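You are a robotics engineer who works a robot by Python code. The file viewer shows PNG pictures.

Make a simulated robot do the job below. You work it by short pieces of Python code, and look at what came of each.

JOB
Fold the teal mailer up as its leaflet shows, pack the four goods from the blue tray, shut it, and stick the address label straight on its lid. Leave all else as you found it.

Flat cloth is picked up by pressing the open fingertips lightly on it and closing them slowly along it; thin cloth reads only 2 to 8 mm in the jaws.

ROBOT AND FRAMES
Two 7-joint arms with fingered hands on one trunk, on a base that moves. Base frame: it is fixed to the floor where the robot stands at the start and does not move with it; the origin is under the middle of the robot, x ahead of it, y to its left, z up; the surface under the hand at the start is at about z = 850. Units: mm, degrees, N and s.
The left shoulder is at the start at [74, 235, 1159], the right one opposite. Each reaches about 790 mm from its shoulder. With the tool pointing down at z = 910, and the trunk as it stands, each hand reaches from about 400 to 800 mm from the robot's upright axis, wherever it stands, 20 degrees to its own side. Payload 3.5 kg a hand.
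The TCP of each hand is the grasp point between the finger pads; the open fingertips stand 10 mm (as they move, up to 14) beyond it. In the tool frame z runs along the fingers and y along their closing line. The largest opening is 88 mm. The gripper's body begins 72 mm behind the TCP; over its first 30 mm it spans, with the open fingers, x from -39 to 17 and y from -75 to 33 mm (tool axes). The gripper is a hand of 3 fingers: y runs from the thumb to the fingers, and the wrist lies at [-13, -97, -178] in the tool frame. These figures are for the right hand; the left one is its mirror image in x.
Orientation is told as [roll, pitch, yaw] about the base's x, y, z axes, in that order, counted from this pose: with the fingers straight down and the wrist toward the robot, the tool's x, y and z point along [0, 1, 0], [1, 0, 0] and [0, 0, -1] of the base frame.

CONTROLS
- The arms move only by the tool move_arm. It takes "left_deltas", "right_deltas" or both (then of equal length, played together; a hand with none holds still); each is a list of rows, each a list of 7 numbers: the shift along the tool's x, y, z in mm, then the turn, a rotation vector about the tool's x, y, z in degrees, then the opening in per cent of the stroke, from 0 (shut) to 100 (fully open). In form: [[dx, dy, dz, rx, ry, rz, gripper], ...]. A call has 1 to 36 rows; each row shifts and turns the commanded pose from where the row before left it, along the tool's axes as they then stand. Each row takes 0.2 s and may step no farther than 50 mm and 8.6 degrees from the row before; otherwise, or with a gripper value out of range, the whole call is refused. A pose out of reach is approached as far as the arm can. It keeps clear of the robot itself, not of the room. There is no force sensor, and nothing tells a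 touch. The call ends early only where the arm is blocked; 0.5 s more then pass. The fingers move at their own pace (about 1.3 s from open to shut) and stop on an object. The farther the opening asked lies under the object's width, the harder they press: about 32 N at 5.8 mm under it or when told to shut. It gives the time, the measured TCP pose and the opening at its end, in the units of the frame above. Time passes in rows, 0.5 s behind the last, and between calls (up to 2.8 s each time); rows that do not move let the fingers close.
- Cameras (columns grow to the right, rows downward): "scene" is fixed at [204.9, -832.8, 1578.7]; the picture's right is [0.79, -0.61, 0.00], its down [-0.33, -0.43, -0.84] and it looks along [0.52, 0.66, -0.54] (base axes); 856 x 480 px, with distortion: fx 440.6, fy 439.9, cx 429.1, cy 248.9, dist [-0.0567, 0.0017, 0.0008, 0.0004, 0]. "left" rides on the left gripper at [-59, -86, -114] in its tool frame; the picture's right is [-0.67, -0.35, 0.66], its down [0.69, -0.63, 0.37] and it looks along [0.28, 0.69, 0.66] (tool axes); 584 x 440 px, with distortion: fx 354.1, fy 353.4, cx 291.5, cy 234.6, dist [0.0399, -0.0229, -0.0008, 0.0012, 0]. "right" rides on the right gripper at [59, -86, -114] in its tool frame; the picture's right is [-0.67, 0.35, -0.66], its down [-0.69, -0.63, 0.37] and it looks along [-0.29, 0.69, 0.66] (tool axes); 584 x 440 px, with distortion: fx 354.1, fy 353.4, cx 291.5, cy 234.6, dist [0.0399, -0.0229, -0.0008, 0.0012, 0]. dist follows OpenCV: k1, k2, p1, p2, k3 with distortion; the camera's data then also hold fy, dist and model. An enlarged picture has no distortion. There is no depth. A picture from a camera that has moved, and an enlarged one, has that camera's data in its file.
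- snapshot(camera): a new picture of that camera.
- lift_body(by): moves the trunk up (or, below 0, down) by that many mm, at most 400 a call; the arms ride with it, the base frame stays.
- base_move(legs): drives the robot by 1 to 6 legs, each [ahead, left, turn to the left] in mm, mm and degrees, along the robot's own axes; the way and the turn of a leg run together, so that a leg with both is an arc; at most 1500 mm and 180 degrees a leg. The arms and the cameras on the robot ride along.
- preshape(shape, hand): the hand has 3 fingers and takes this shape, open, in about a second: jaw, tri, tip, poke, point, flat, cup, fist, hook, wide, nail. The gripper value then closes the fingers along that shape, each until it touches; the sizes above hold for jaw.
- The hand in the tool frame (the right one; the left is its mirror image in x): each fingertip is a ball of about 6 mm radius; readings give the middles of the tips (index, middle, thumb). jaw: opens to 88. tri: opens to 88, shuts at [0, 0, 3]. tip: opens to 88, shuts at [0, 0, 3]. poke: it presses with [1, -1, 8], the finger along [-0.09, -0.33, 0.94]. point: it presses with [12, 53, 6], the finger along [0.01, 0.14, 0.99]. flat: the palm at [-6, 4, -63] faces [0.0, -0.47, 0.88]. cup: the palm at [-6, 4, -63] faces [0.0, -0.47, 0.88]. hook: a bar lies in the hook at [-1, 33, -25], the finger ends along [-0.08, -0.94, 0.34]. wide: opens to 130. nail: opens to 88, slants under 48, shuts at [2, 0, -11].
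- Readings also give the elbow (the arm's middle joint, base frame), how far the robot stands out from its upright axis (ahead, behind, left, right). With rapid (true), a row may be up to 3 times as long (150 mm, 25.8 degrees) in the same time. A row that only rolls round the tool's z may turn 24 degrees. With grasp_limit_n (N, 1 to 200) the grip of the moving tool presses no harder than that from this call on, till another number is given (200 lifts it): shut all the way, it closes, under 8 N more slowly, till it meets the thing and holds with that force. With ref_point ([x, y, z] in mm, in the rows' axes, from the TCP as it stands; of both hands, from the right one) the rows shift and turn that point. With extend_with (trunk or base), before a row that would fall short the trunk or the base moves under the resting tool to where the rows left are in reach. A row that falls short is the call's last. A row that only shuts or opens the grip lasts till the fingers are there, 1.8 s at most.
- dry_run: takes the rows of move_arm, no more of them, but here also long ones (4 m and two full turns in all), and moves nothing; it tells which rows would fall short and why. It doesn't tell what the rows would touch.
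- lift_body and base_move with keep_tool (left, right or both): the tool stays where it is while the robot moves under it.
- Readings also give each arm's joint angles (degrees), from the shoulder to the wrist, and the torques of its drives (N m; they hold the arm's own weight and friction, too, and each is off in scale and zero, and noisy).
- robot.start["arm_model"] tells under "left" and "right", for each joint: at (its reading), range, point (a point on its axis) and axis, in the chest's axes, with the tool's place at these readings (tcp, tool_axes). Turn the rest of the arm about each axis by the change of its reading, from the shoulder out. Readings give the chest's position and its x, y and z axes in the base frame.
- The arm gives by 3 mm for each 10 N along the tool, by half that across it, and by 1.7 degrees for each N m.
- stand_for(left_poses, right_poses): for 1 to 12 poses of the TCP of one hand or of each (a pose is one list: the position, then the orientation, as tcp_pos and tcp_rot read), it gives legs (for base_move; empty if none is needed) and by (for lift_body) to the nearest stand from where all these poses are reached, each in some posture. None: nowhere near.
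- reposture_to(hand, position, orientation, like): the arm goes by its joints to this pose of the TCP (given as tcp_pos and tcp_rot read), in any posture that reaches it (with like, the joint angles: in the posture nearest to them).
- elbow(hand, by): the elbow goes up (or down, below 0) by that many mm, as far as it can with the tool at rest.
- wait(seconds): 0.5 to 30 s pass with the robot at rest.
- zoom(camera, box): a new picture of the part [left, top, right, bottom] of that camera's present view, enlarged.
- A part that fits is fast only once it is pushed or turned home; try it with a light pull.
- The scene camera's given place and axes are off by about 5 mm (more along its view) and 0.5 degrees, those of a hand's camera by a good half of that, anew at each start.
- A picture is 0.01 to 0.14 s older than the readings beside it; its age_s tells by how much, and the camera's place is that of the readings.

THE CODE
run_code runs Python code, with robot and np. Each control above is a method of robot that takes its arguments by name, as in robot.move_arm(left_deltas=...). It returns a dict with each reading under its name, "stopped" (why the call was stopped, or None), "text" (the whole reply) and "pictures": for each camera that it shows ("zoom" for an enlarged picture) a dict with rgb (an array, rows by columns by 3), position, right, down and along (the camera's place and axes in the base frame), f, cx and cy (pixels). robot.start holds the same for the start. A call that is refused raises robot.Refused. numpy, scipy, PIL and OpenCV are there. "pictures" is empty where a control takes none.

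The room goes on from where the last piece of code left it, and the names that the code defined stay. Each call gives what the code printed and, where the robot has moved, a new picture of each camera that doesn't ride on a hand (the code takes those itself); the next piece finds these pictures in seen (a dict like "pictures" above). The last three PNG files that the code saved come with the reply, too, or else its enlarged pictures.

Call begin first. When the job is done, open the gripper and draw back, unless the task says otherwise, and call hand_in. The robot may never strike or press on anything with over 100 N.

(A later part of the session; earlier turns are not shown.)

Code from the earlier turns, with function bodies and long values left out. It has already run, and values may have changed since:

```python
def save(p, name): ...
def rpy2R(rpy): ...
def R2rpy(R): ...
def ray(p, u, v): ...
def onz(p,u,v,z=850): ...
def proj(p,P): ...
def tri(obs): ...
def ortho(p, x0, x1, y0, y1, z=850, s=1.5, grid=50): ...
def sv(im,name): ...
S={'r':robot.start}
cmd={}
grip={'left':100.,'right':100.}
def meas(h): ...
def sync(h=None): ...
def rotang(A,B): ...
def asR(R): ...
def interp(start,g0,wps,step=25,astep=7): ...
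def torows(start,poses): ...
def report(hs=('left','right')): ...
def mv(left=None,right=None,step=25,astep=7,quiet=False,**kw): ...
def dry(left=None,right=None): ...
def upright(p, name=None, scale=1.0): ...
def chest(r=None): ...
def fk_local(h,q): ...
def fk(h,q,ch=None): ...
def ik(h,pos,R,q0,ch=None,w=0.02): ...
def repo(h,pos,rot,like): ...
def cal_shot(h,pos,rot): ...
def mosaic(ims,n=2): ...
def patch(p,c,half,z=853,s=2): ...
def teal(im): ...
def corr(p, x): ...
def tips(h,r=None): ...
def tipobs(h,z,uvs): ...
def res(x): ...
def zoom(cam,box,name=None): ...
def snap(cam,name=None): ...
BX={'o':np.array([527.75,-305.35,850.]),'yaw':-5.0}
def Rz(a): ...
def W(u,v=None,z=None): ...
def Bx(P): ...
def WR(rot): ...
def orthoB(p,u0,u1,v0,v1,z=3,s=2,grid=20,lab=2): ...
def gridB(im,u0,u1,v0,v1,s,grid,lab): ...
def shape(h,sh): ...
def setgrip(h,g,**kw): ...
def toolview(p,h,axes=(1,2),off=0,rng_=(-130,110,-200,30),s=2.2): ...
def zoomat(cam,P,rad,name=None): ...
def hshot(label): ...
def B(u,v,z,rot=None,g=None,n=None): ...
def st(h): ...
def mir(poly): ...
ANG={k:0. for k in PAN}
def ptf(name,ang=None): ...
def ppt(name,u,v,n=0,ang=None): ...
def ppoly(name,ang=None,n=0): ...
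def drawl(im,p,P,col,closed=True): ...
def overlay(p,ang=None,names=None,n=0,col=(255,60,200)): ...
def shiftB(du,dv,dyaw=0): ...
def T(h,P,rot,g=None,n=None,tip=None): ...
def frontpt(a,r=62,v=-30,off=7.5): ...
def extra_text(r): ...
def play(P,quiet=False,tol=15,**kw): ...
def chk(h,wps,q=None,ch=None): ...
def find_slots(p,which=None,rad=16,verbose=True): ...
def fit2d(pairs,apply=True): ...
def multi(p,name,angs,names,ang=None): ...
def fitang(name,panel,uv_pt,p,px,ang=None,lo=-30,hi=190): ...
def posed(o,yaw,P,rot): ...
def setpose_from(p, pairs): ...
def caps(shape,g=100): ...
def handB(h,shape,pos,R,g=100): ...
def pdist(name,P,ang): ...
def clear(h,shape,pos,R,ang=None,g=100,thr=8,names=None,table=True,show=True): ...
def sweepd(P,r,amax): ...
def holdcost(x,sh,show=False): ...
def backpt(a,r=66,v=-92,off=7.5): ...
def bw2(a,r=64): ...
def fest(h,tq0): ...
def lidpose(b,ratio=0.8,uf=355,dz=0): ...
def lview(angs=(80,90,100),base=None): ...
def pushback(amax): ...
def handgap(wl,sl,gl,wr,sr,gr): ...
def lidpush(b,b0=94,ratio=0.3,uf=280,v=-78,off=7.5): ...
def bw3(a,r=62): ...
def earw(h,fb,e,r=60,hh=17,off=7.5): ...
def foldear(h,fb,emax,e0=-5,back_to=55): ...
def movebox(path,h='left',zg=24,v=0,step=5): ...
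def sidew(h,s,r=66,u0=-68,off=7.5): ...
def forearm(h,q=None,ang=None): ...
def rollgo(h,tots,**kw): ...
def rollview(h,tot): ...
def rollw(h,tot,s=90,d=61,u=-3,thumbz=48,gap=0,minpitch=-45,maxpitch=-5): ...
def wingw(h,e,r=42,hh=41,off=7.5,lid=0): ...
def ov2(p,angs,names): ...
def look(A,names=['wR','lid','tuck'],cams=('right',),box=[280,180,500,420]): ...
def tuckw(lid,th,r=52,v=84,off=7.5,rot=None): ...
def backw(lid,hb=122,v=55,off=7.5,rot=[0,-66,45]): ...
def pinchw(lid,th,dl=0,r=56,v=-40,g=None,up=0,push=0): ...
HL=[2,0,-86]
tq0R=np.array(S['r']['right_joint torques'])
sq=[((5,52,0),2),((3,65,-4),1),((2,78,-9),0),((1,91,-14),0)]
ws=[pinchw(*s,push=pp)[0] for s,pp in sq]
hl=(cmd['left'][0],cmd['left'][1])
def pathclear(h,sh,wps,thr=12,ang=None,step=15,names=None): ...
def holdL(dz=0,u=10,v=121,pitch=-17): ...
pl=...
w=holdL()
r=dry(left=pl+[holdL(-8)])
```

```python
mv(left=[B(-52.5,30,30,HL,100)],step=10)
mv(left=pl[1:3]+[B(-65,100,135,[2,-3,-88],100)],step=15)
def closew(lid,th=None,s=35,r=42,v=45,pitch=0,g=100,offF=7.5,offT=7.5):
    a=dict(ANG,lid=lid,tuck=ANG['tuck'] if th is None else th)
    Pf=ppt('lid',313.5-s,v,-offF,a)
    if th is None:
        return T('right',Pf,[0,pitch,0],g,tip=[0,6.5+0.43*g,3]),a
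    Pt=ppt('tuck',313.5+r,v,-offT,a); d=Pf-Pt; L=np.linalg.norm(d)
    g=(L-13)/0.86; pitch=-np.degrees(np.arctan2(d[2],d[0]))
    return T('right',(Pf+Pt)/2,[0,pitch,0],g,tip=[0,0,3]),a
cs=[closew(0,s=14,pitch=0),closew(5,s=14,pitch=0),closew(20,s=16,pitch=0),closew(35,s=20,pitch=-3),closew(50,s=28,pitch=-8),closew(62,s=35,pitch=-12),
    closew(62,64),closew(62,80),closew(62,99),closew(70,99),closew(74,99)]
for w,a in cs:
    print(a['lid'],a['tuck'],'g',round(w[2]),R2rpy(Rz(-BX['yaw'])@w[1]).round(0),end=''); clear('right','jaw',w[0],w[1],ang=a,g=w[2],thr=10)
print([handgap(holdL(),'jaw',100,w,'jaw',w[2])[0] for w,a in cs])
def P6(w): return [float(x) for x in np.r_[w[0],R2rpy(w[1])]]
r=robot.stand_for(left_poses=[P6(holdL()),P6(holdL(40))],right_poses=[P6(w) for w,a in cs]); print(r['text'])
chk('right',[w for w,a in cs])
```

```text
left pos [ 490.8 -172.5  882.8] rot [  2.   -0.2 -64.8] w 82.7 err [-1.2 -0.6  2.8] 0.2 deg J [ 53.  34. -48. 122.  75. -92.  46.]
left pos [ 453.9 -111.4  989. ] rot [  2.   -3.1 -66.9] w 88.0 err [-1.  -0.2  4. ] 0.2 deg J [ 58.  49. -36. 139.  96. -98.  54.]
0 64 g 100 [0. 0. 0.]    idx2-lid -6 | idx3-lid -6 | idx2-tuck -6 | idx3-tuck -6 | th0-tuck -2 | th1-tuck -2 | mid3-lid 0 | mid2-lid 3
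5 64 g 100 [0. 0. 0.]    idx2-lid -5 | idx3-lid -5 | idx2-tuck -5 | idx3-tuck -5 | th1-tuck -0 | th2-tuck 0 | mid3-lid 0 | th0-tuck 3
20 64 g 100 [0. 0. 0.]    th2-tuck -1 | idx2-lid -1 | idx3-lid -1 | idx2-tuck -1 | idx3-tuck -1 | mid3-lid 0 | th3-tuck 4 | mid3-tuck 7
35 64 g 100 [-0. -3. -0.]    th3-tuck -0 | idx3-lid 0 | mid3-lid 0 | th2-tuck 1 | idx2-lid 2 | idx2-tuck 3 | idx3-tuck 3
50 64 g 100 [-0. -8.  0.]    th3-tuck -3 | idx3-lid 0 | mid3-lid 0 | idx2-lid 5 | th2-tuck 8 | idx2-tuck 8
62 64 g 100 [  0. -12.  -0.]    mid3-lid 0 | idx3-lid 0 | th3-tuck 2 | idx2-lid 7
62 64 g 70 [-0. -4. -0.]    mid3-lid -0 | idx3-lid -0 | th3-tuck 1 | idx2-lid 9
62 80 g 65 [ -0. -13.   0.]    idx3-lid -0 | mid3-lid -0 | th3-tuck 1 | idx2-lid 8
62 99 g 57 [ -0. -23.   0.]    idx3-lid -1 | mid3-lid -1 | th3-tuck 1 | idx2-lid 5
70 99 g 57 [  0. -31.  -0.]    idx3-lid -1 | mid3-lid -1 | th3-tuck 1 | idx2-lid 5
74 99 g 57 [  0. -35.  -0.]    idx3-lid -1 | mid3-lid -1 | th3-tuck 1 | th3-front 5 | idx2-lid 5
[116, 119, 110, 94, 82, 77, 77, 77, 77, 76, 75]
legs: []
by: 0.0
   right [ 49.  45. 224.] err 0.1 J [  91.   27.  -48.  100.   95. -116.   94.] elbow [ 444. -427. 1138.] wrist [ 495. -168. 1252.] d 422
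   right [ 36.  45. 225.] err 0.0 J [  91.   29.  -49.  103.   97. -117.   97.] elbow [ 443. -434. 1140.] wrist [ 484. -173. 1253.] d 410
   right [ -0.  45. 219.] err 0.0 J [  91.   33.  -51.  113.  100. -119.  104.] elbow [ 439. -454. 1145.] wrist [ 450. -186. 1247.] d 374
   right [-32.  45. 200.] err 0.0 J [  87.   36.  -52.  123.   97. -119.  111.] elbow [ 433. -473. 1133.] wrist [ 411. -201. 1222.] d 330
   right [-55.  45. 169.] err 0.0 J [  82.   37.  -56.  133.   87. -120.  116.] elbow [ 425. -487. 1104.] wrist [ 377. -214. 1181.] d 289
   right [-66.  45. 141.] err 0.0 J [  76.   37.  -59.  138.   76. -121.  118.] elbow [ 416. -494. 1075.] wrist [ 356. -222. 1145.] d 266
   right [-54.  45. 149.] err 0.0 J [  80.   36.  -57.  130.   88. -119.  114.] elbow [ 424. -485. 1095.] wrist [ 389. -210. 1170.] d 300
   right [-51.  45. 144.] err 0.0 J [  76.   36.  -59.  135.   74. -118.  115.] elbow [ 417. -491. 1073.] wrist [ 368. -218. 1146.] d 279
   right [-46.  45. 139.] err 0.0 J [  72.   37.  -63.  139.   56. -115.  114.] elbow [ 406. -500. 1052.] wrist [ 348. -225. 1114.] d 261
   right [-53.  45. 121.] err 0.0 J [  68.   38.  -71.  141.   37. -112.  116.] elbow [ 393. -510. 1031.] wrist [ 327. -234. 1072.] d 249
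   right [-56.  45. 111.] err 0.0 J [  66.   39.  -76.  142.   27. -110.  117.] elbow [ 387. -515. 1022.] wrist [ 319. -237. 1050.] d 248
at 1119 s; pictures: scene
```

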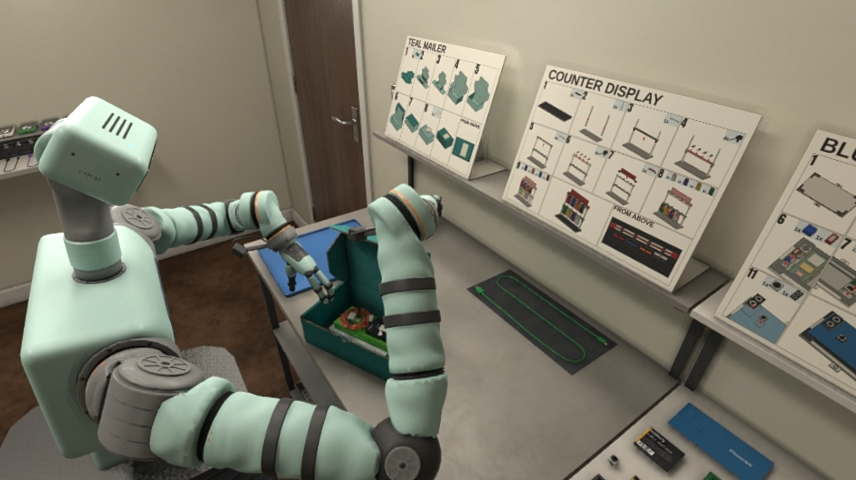

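```python
mv(left=[B(-55,110,150,[0,-5,-88],100)],step=15)
r=robot.base_move(legs=[[-90,15,0]]); S['r']=r; sync(); print(r['robot x, y, heading'], r['stopped'])
st('left'); st('right')
pl=[B(-70,190,150,[0,-12,-90],100),holdL(25,u=5,v=123)]
pathclear('left','jaw',pl); r=dry(left=pl+[holdL(-8)])
if 'every row' in r['text']:
    mv(left=pl); st('left')
    p=snap('left'); S['left']=p; sv(overlay(p),'l0.png')
    z=zoom('scene',[280,200,460,400]); S['z']=z; sv(overlay(z),'z0.png')
```

```text
left pos [ 460.6  -98.8 1002.9] rot [  0.   -5.  -66.6] w 88.0 err [-0.  -0.6  2.9] 0.1 deg J [ 56.  52. -31. 138. 100. -94.  50.]
[-2.7, -123.5, -4.1] None
left tcpB [-132.8  161.9  151.5] cmd [-132.8  161.9  151.5] tipsB [[-136.5, 112.2, 154.2], [-122.1, 112.5, 153.1], [-134.1, 211.2, 146.3]] w 88.0 tq [9.77, 3.99, 5.78, 0.22, -0.06, 0.27, -0.08]
right tcpB [-75.9 -98.3 330.2] cmd [-75.9 -98.3 330.2] tipsB [[-35.5, -82.6, 347.0], [-29.0, -96.9, 348.4], [-118.9, -109.7, 307.3]] w 82.2 tq [11.95, 3.4, 4.94, 0.78, -0.06, 0.47, 0.08]
left [(7.3, 'wL', 'mid2'), (7.3, 'wL', 'mid3')]
every row is in reach
left fingertips at the last pose, as now bent (base frame): [[511.0, -67.0, 932.0], [524.0, -62.0, 931.0], [481.0, 25.0, 903.0]]
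left pos [492.3 -21.7 950.4] rot [ -0.1 -17.  -68.7] w 88.0 err [-0.1 -1.6 -1.5] 0.1 deg J [ 38.  46. -15. 113. 102. -81.   3.]
left tcpB [  2.3 169.8 100.4] cmd [  3.  171.2 101.9] tipsB [[-3.3, 121.9, 113.4], [11.1, 121.5, 112.3], [2.8, 217.0, 85.0]] w 88.0 tq [9.96, 6.15, 5.45, 2.58, 0.08, 0.45, 0.01]
at 1124 s; pictures: scene, l0.png, z0.png
```

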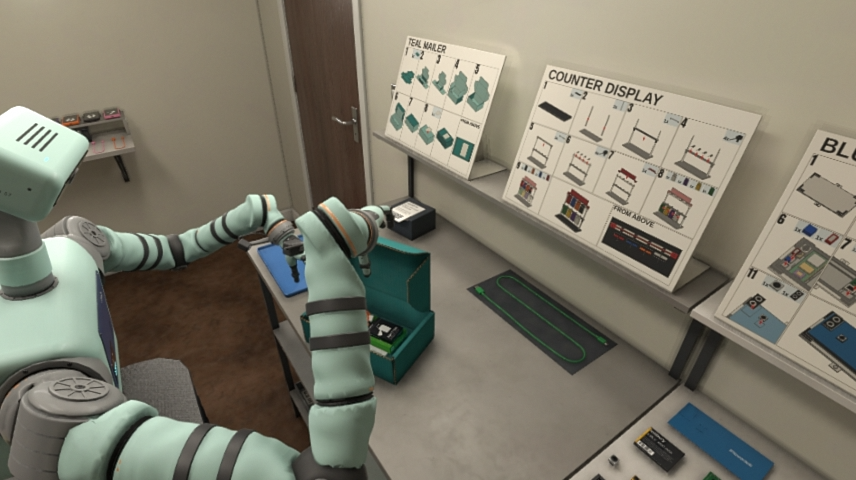

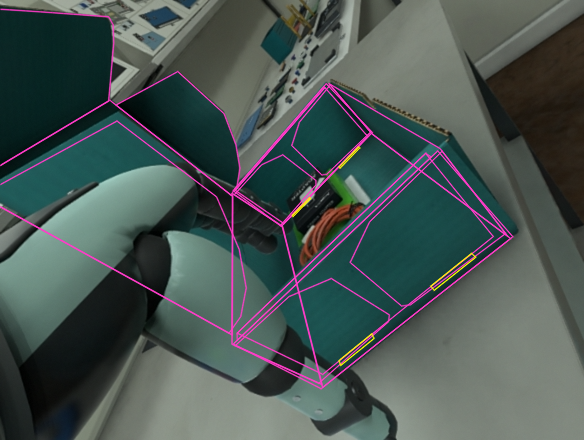

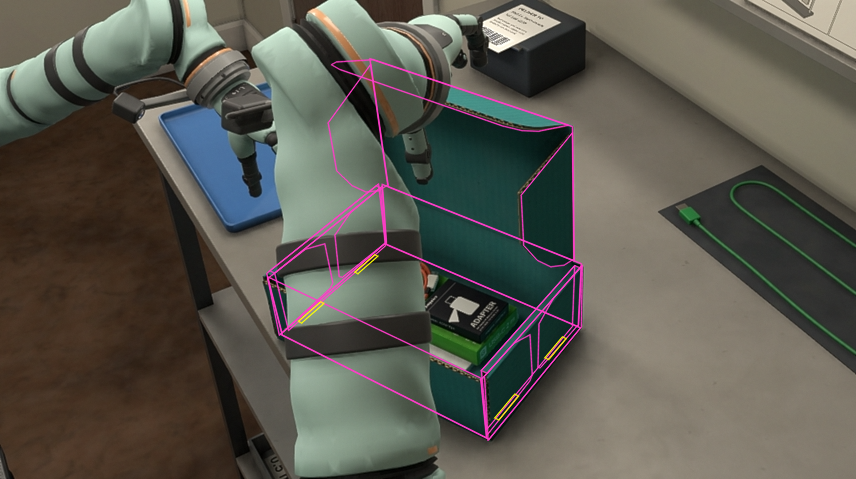

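```python
S['lz']=zoom('left',[310,60,550,260]); im=overlay(S['lz'],names=['front','sL','tL','sR']); sv(np.hstack([S['lz']['rgb'],im]),'l0.png')
S['sz']=zoom('scene',[360,300,445,390]); sv(S['sz']['rgb'],'z0.png')
S['sz2']=zoom('scene',[285,295,345,355]); sv(overlay(S['sz2'],names=['front','sL','tL']),'z1.png')
```

```text
at 1124 s; pictures: l0.png, z0.png, z1.png
```

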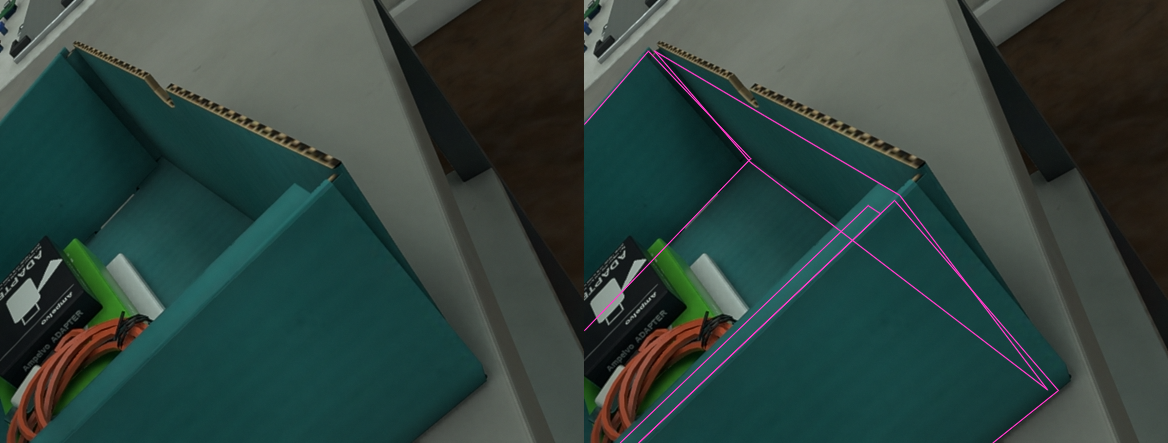

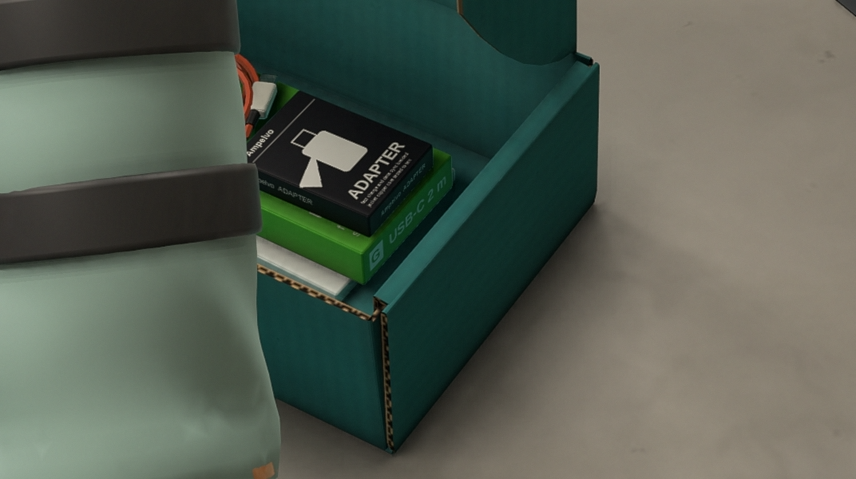

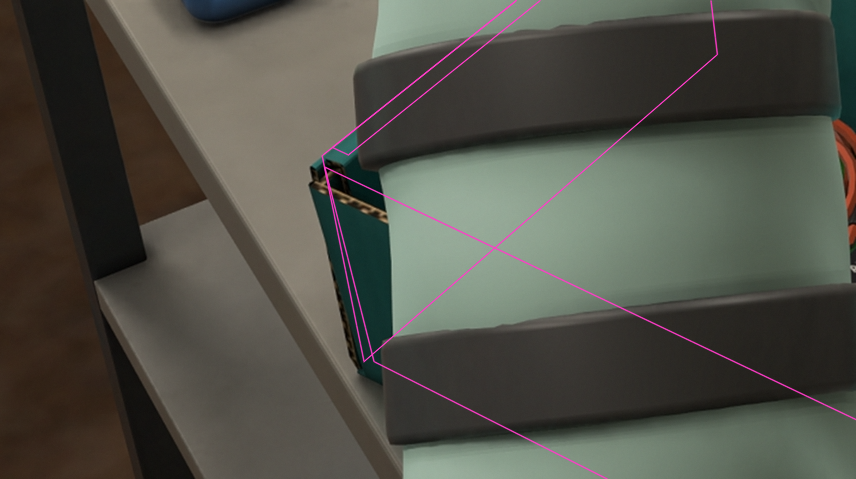

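```python
from scipy.optimize import least_squares
def fitbox(obs,keys=(),show=True):
    # obs: (pic, point or (panel,u,v,n), (px,py))
    o0=BX['o'].copy(); y0=BX['yaw']
    def res(x):
        BX['o']=o0+[x[0],x[1],0]; BX['yaw']=y0+x[2]; a=dict(ANG,**{k:x[3+i] for i,k in enumerate(keys)}); out=[]
        for p,P,px in obs:
            Pb=ppt(*P,a) if isinstance(P[0],str) else np.array(P,float)
            Pw=W(Pb); q=np.array(proj(p,Pw[None])).reshape(-1)[:2]; d=np.linalg.norm(Pw-np.array(p['position']))
            out+=list((q-px)*d/p['f'])
        return np.array(out)
    s=least_squares(res,[0,0,0]+[ANG[k] for k in keys]); r=res(s.x)
    for i,k in enumerate(keys): ANG[k]=float(s.x[3+i])
    if show: print('fit',s.x.round(2),'res mm',r.reshape(-1,2).round(1).tolist(),BX)
obs=[(S['lz'],(-80.5,124,0),(486,378)),(S['lz'],(-80.5,123,81),(333,177)),(S['lz'],('front',-157,120,0),(340,164)),(S['lz'],('front',-157,-120,0),(75,43)),(S['lz'],(-80.5,-123,81),(66,49)),
(S['sz'],(-80.5,-124,0),(392,453)),(S['sz'],(80.5,-124,0),(596,201)),(S['sz'],(-80.5,-123,81),(385,312)),(S['sz'],(80.5,-123,81),(598,64)),(S['sz'],('front',-157,-120,0),(376,318)),
(S['sz2'],(-80.5,124,0),(358,372)),(S['sz2'],(-80.5,123,81),(312,168)),(S['sz2'],('front',-157,120,0),(312,184))]
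fitbox(obs,['front'])
st('left')
sv(overlay(S['left'],names=['front','sL','tL','sR','wL','wR','tuck','lid']),'l0.png')
```

```text
fit [-2.2 -2.1  1.  85.5] res mm [[1.2, -0.0], [-2.4, 0.8], [-0.9, 0.6], [-0.6, 0.8], [-1.4, -0.1], [0.8, 2.1], [-0.4, 0.2], [-0.4, -0.0], [-1.0, -1.1], [-2.1, 0.9], [-1.0, 1.6], [0.7, 0.1], [-0.1, 0.8]] {'o': array([ 549.6, -182.9,  850. ]), 'yaw': np.float64(22.3262484996333)}
left tcpB [  8.2 170.9 100.4] cmd [  8.9 172.3 101.9] tipsB [[1.8, 123.1, 113.4], [16.2, 122.4, 112.3], [9.6, 218.0, 85.0]] w 88.0 tq [9.96, 6.15, 5.45, 2.58, 0.08, 0.45, 0.01]
at 1124 s; pictures: l0.png
```

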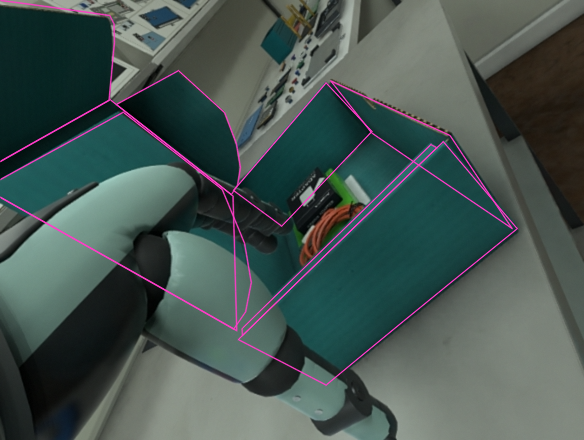

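```python
mv(left=[holdL(6,u=5,v=121.5)],step=8); st('left'); tq0L=np.array(S['r']['left_joint torques'])
dv=Bx(tips('left'))[:2,1].mean()-121.0; print('dv',dv)
mv(left=[holdL(-3,u=5,v=121.5-dv),holdL(-9,u=5,v=121.5-dv)],step=4); st('left'); print(fest('left',tq0L).round(1))
def prew(lid,th,r=18,v=45,pitch=-5,off=7.5):
    a=dict(ANG,lid=lid,tuck=th); P=ppt('tuck',313.5+r,v,-off,a)
    return T('right',P,[0,pitch,0],100,tip=[0,49.5,3]),a
ps=[prew(5,64,off=35),prew(5,64),prew(20,70),prew(35,72,pitch=-8),prew(50,73,pitch=-12),prew(64,74,pitch=-16)]
for w,a in ps: clear('right','jaw',w[0],w[1],ang=a,thr=12)
pr=[B(-20,-20,320,[0,-12,5],100)]+[w for w,a in ps]
pathclear('right','jaw',pr[:2]); r=dry(right=pr)
```

```text
left pos [489.1 -25.3 933.1] rot [ -0.1 -16.9 -67.7] w 88.0 err [ 1.2 -0.5  0.2] 0.1 deg J [ 36.  44. -16. 114.  98. -80.   2.]
left tcpB [  3.9 168.8  83.1] cmd [  3.  169.7  82.9] tipsB [[-1.7, 120.8, 96.0], [12.7, 120.4, 94.9], [4.4, 216.0, 67.8]] w 88.0 tq [10.01, 5.35, 5.56, 2.94, 0.09, 0.43, 0.0]
dv -0.371837691997726
left pos [489.8 -22.9 921.8] rot [  0.  -17.7 -67.8] w 88.0 err [2.  1.5 3.9] 0.7 deg J [ 34.  43. -15. 113.  98. -78.  -1.]
left tcpB [  5.5 170.7  71.8] cmd [  3.  170.1  67.9] tipsB [[1.1, 121.4, 85.4], [14.9, 119.7, 85.3], [6.1, 217.7, 55.9]] w 88.0 tq [6.23, 5.28, 3.01, 0.71, -0.52, -0.77, -0.06]
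[-1.4  0.7  9.6]
    
    mid3-tuck 0 | idx3-tuck 1 | idx2-tuck 10 | mid3-lid 12
    mid3-tuck 0 | idx3-tuck 1 | mid3-lid 12
    mid3-tuck -0 | idx3-tuck 1 | mid3-lid 12
    mid3-tuck -0 | idx3-tuck 1 | mid3-lid 11 | mid2-tuck 12
    mid3-tuck -0 | idx3-tuck 1 | mid3-lid 10 | mid2-tuck 10 | mid2-lid 11
right []
every row is in reach
right fingertips at the last pose, as now bent (base frame): [[461.0, -165.0, 997.0], [469.0, -177.0, 998.0], [377.0, -205.0, 973.0]]
at 1126 s; pictures: scene
```

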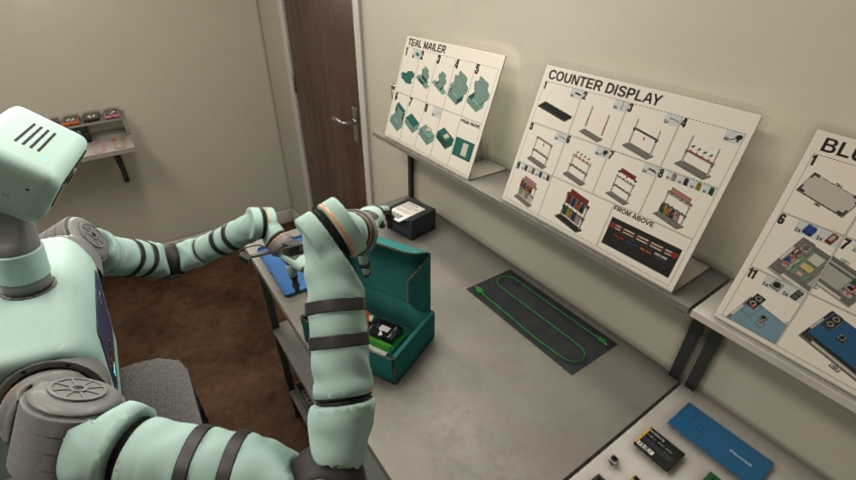

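```python
def holdL(dz=0,u=5,v=122.5,pitch=-17,yaw=-86):
    return T('left',[u,v,88.5+dz],[0,pitch,yaw],100,tip=[2,49.5,3])
mv(left=[holdL(4)],step=6); st('left'); tq0L=np.array(S['r']['left_joint torques'])
mv(left=[holdL(-3),holdL(-13)],step=4); st('left'); print(fest('left',tq0L).round(1))
mv(right=pr[:2],step=20)
st('right')
look([{}],names=['lid','tuck','wR','wL','front','tL'],cams=('left','right'))
```

```text
left pos [485.6 -24.6 932.3] rot [ -0.2 -17.3 -63.6] w 86.5 err [1.1 0.8 1.4] 0.4 deg J [ 34.  44. -16. 117.  93. -78.   8.]
left tcpB [  0.9 170.7  82.3] cmd [ -0.4 170.5  80.9] tipsB [[-0.7, 123.8, 93.4], [14.4, 125.9, 92.6], [-1.9, 217.7, 66.7]] w 86.5 tq [10.03, 5.91, 5.37, 2.38, 0.12, 0.39, 0.02]
left pos [485.7 -23.4 920.2] rot [  0.  -18.2 -63.6] w 88.0 err [1.2 2.  6.3] 1.2 deg J [ 32.  42. -15. 116.  92. -77.   4.]
left tcpB [  1.5 171.8  70.2] cmd [ -0.4 170.5  63.9] tipsB [[0.0, 121.9, 85.6], [14.0, 121.3, 84.9], [-1.3, 218.6, 53.9]] w 88.0 tq [5.11, 4.77, 1.24, 0.54, -0.36, -1.17, -0.08]
[ 0.6  3.2 12.3]
right pos [ 554.4 -131.1 1122.7] rot [ 0.  -4.8 22.4] w 82.2 err [-2.   0.3 -1.1] 0.2 deg J [  94.   31.  -44.   89.   92. -107.   77.]
right tcpB [ 24.1  46.1 272.7] cmd [ 25.9  45.  273.8] tipsB [[70.3, 50.9, 273.7], [73.3, 35.4, 274.0], [-25.5, 46.1, 266.6]] w 82.2 tq [14.55, 2.49, 6.55, 1.69, -0.23, 0.24, 0.04]
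at 1131 s; pictures: scene, z0.png, l0.png, r0.png
```

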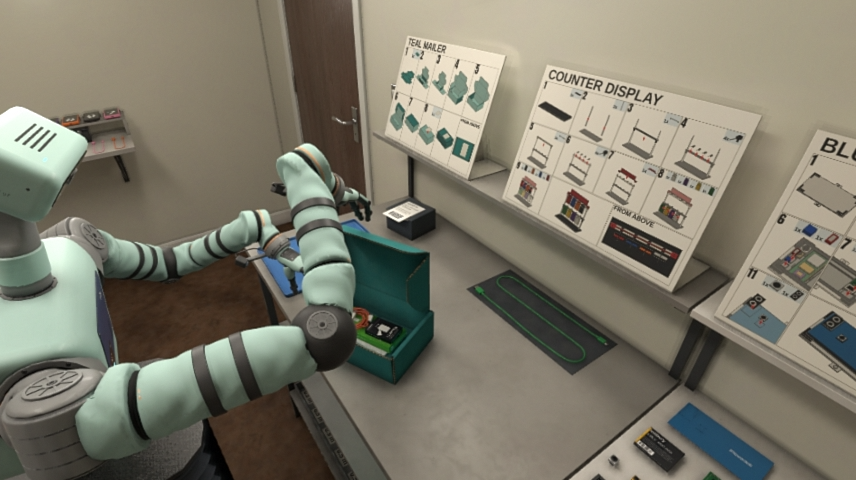

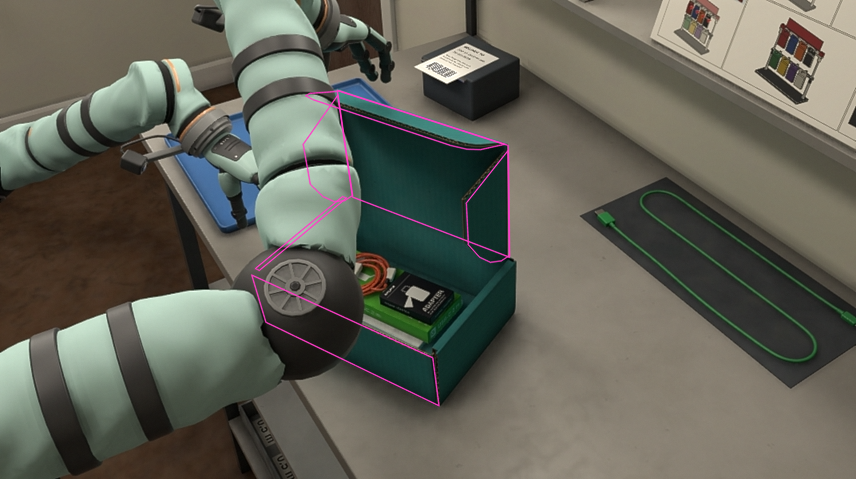

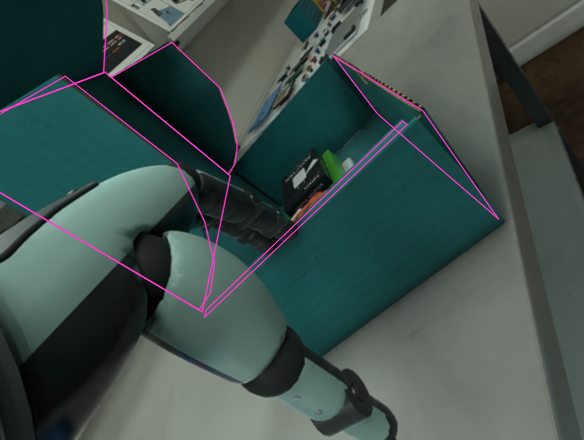

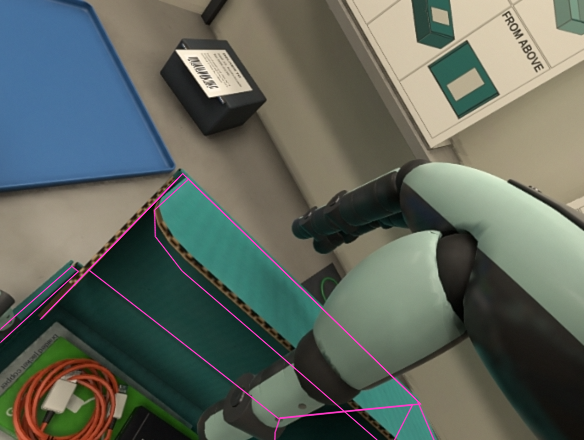

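```python
z=zoom('right',[0,160,220,380]); S['rz']=z
sv(np.hstack([z['rgb'],ov2(z,[dict(wL=90),dict(wL=95)],['wL','tL'])]),'r0.png')
print(Bx(z['position']))
print('green corner', Bx(onz(S['right'],55,323,850+33)))
```

```text
[-66.  105.9 376.1]
green corner [ 53.5 100.1  33. ]
at 1131 s; pictures: r0.png
```

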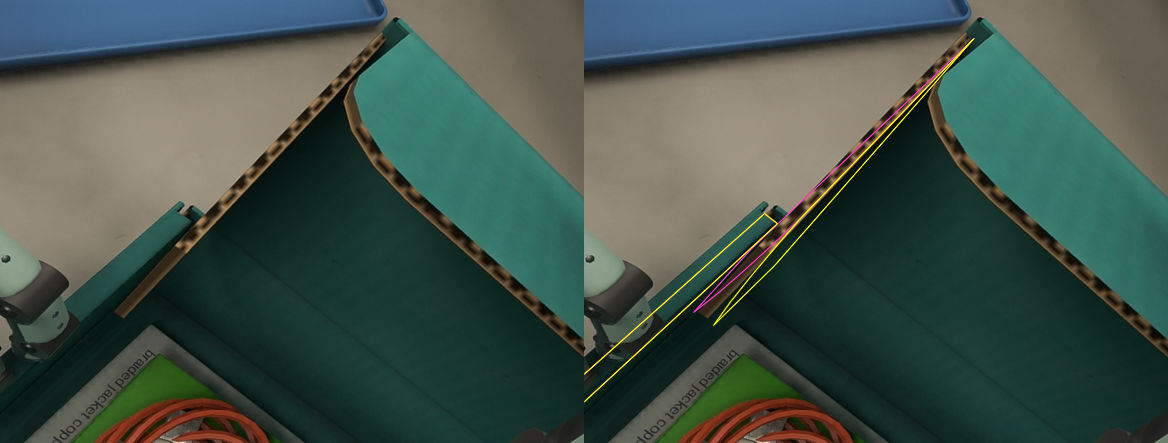

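```python
print('white corner', Bx(onz(S['rz'],150,326,850+14)))
mv(right=[prew(5,64)[0],prew(12,68)[0],prew(20,70)[0],prew(28,71,pitch=-6)[0],prew(36,72,pitch=-8)[0]],step=8,astep=3)
st('right'); st('left')
look([dict(lid=36,tuck=72)],names=['lid','tuck','wR','wL','front','tL'],cams=('left','right'))
```

```text
white corner [60.9 99.5 14. ]
right pos [ 467.2 -168.4 1060.8] rot [-0.3 -8.4 22.7] w 81.4 err [ 0.  -0.3  1.4] 0.6 deg J [  82.   42.  -47.  121.   88. -110.   94.]
right tcpB [-70.7  44.7 210.8] cmd [-70.6  45.  209.4] tipsB [[-24.7, 49.8, 214.6], [-21.4, 36.4, 215.3], [-119.9, 44.5, 201.6]] w 81.4 tq [11.22, 2.32, 4.66, 0.26, 0.11, 0.06, 0.08]
left tcpB [  0.5 169.6  72.8] cmd [ -0.4 170.5  63.9] tipsB [[-1.1, 125.7, 84.2], [12.6, 122.5, 86.3], [-2.4, 217.8, 54.1]] w 85.1 tq [3.16, 6.81, -0.22, -0.59, -0.94, -2.56, -0.22]
at 1136 s; pictures: scene, z0.png, l0.png, r0.png
```

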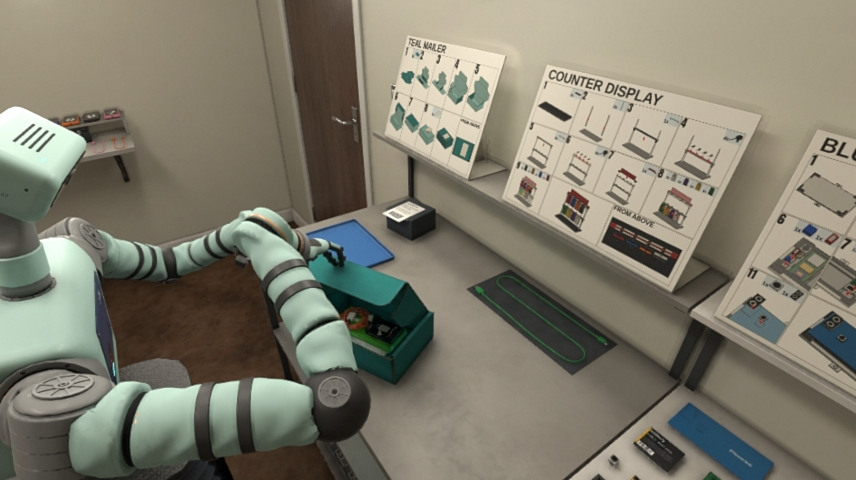

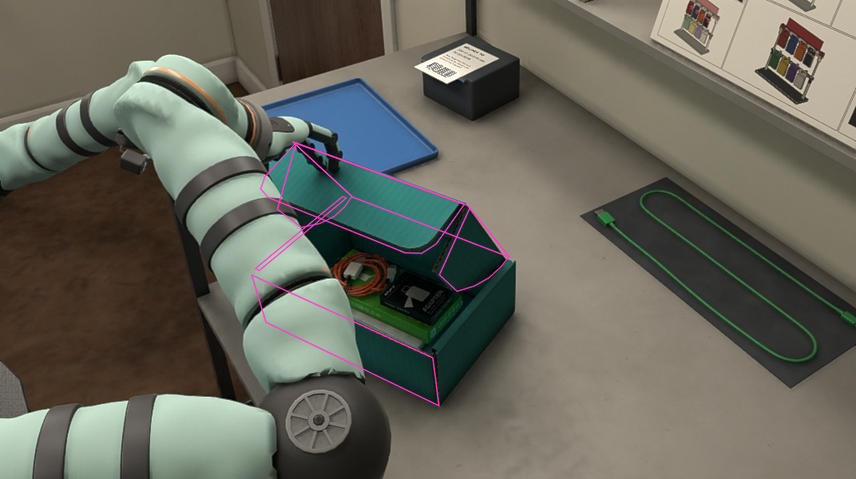

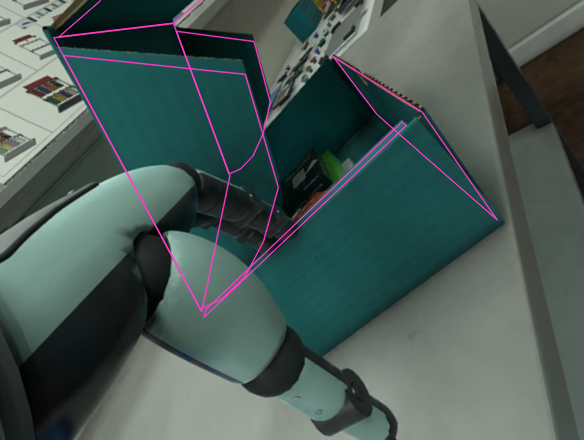

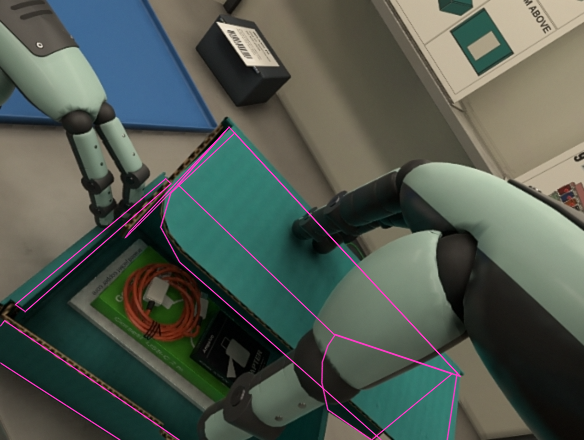

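```python
mv(right=[prew(44,73,pitch=-10)[0],prew(52,73,pitch=-12)[0],prew(58,74,pitch=-14)[0],prew(64,74,pitch=-16)[0]],step=8,astep=3)
st('right'); st('left')
look([dict(lid=64,tuck=72)],names=['lid','tuck','wR','wL','front','tL'],cams=('left','right'))
```

```text
right pos [ 420.  -186.5  989.2] rot [  0.  -16.4  22.6] w 82.1 err [-1.7  0.3  1.9] 0.5 deg J [  65.   45.  -50.  138.   65. -107.   98.]
right tcpB [-121.3   45.9  139.2] cmd [-119.8   45.   137.3] tipsB [[-76.2, 50.9, 149.4], [-73.7, 37.6, 149.0], [-168.7, 45.8, 123.3]] w 82.1 tq [9.72, 1.62, 4.61, 0.57, -0.25, -0.16, 0.11]
left tcpB [  0.2 169.6  72.9] cmd [ -0.4 170.5  63.9] tipsB [[-1.3, 125.8, 84.3], [12.4, 122.6, 86.4], [-2.9, 217.8, 54.2]] w 85.1 tq [3.07, 6.55, 0.02, -0.49, -0.89, -2.39, -0.24]
at 1139 s; pictures: scene, z0.png, l0.png, r0.png
```

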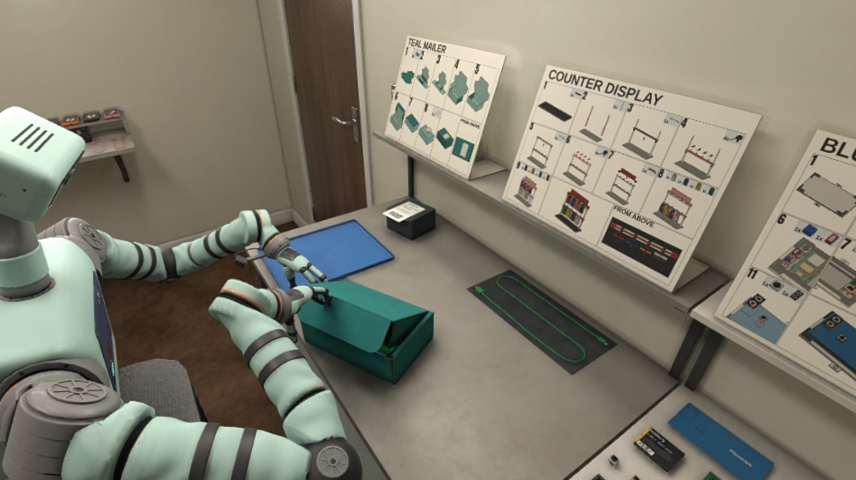

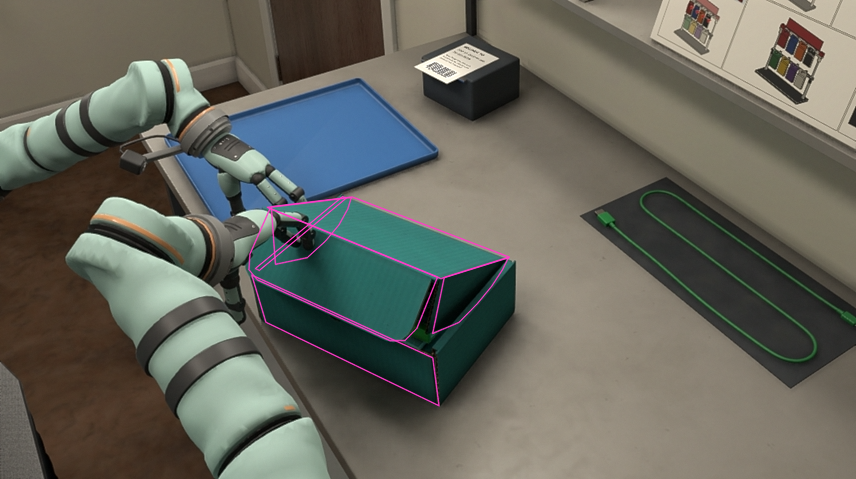

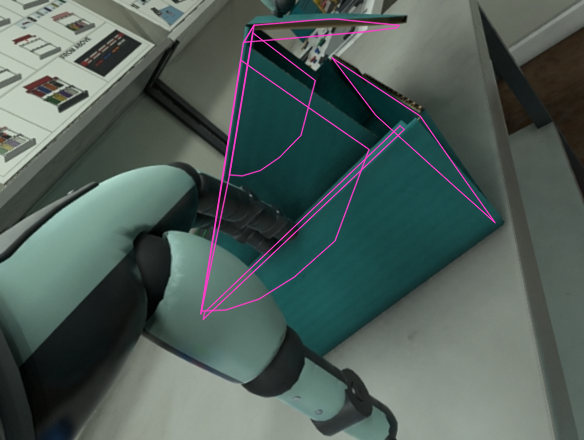

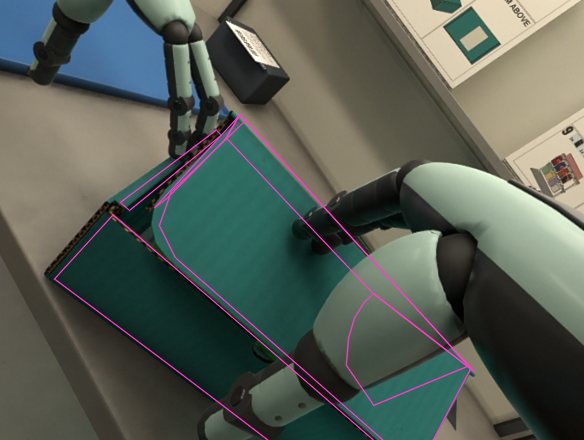

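```python
mv(right=[prew(55,70,pitch=-12)[0],prew(46,66,pitch=-8)[0],prew(42,64,pitch=-4,off=22)[0]],step=8,astep=3)
look([dict(lid=42,tuck=64),dict(lid=47,tuck=64)],names=['lid','tuck','front'],cams=('left',))
```

```text
right pos [ 451.1 -173.5 1067.7] rot [ 0.2 -4.1 22.6] w 82.3 err [-0.8  0.9 -0.4] 0.4 deg J [  85.   44.  -47.  121.   97. -112.   97.]
at 1142 s; pictures: scene, z0.png, l0.png
```

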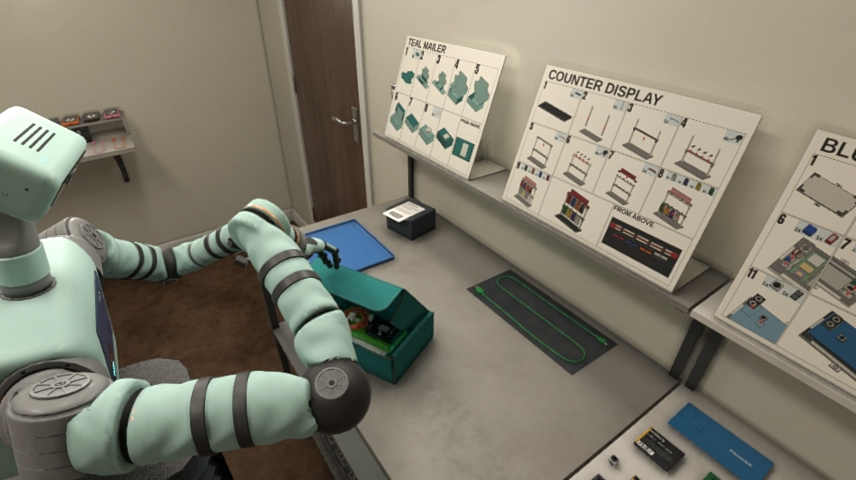

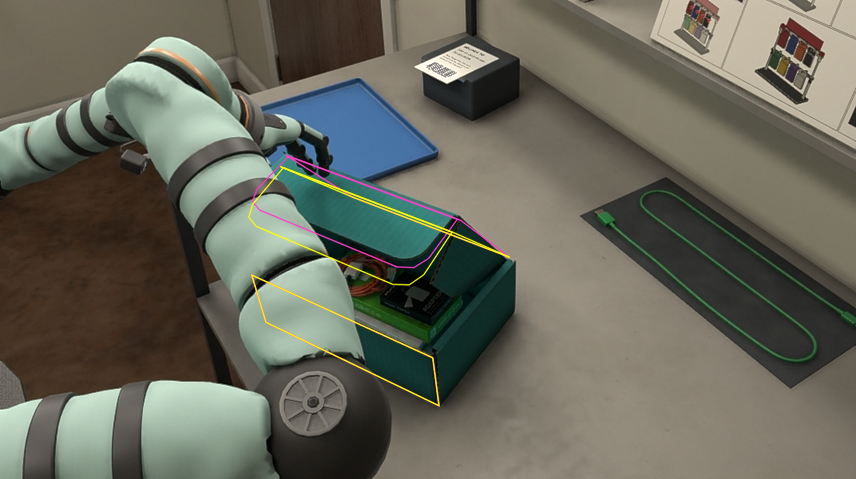

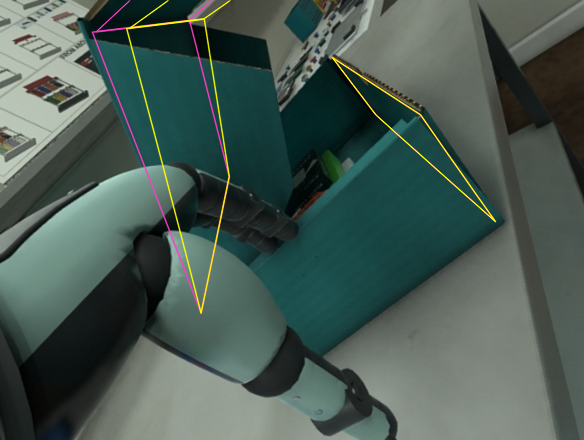

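```python
ANG.update(lid=41)
VV=60
cs=[closew(41,s=-8,v=VV,pitch=-2,offF=22),closew(41,s=13,v=VV,pitch=-2,offF=16),closew(41,s=14,v=VV,pitch=-2),closew(52,s=19,v=VV,pitch=-5),closew(62,s=28,v=VV,pitch=-8),closew(62,64,v=VV,offT=12),closew(62,64,v=VV),closew(62,80,v=VV),closew(62,99,v=VV),closew(74,99,v=VV)]
for w,a in cs:
    print(a['lid'],a['tuck'],'g',round(w[2]),end=''); clear('right','jaw',w[0],w[1],ang=a,g=w[2],thr=12)
print([handgap(holdL(),'jaw',100,w,'jaw',w[2])[0] for w,a in cs])
r=dry(right=[w for w,a in cs])
if 'every row' in r['text']:
    mv(right=[w for w,a in cs[:5]],step=8,astep=3)
    w=cs[5][0]; mv(right=[(w[0],w[1],w[2],6)],step=8,astep=3)
    st('right')
    look([dict(lid=62,tuck=64)],names=['lid','tuck','front'],cams=('left',))
```

```text
41 64 g 100    
41 64 g 100    th3-tuck 8 | idx3-lid 9 | mid3-lid 9 | idx3-tuck 11
41 64 g 100    idx3-lid 0 | mid3-lid 0 | idx3-tuck 4 | idx2-lid 4 | idx2-tuck 4 | th3-tuck 8 | mid3-tuck 9 | mid2-lid 12
52 64 g 100    idx3-lid 0 | mid3-lid 0 | idx2-lid 6 | idx2-tuck 7 | idx3-tuck 7
62 64 g 100    mid3-lid 0 | idx3-lid 0 | idx2-lid 8
62 64 g 73    mid3-lid -0 | idx3-lid 0 | th3-tuck 6 | idx2-lid 10
62 64 g 70    mid3-lid -0 | idx3-lid -0 | th3-tuck 1 | idx2-lid 9
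62 80 g 65    idx3-lid -0 | mid3-lid -0 | th3-tuck 1 | idx2-lid 8
62 99 g 57    idx3-lid -1 | mid3-lid -1 | th3-tuck 1 | idx2-lid 5 | mid2-lid 11 | th2-tuck 11
74 99 g 57    idx3-lid -1 | mid3-lid -1 | th3-tuck 1 | idx2-lid 5 | th3-front 6 | mid2-lid 11 | th2-tuck 11
[105, 88, 84, 75, 67, 64, 64, 64, 63, 62]
every row is in reach
right fingertips at the last pose, as now bent (base frame): [[509.0, -129.0, 986.0], [518.0, -140.0, 987.0], [437.0, -164.0, 932.0]]
right pos [ 458.8 -154.9 1000.3] rot [ 0.  -8.1 22.4] w 80.9 err [-1.2 -0.1  2. ] 0.1 deg J [  74.   38.  -51.  123.   77. -108.   95.]
right pos [ 474.9 -147.4 1002.5] rot [ 0.1 -1.1 22.5] w 74.0 err [-1.4  0.7  1.5] 0.3 deg J [  79.   36.  -51.  113.   86. -108.   92.]
right tcpB [-55.6  61.2 152.5] cmd [-54.6  60.  151. ] tipsB [[-18.7, 66.1, 149.8], [-14.6, 52.1, 149.7], [-94.3, 61.9, 147.3]] w 74.0 tq [12.7, 1.33, 5.97, 1.69, -0.18, 0.12, 0.09]
at 1148 s; pictures: scene, z0.png, l0.png
```

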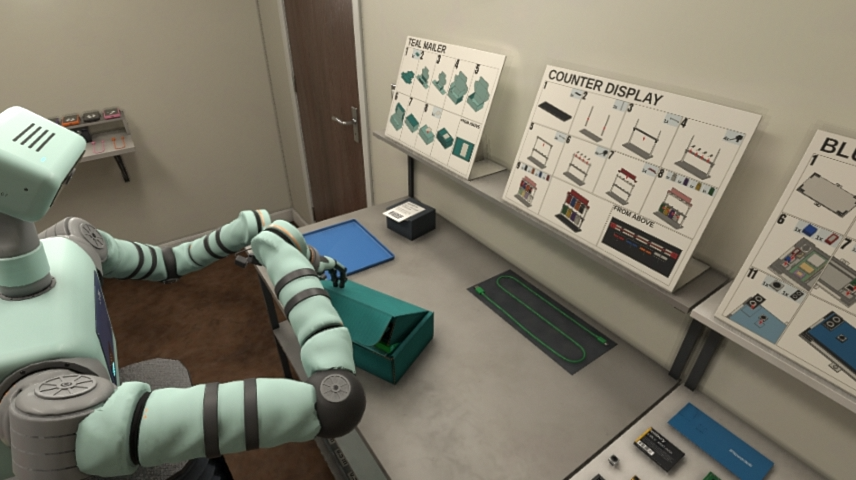

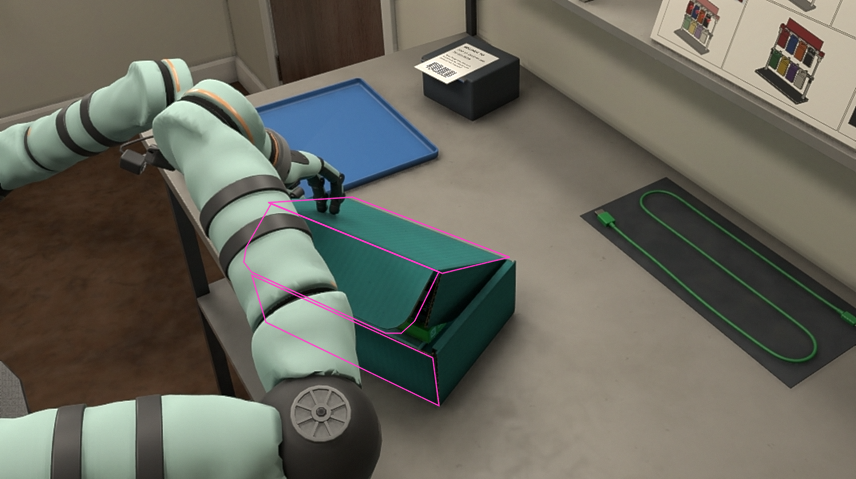

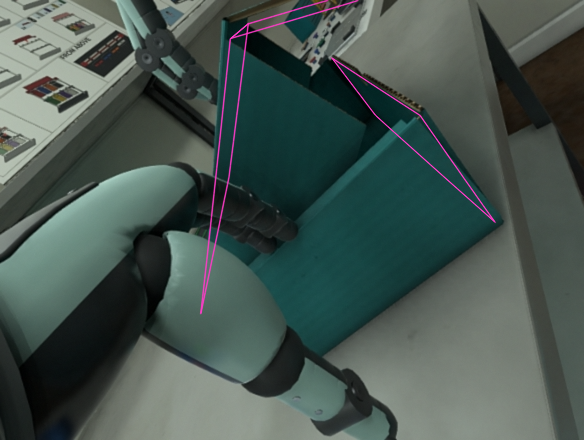

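```python
A=[dict(lid=62,tuck=64)]
S['lz']=zoom('left',[200,0,520,240]); sv(S['lz']['rgb'],'l0.png')
S['sz']=zoom('scene',[360,300,445,390]); sv(S['sz']['rgb'],'z0.png')
S['rz']=zoom('right',[0,60,300,360]); sv(np.hstack([S['rz']['rgb'],ov2(S['rz'],A,['lid','tuck','front','tL'])]),'r0.png')
```

```text
at 1148 s; pictures: l0.png, z0.png, r0.png
```

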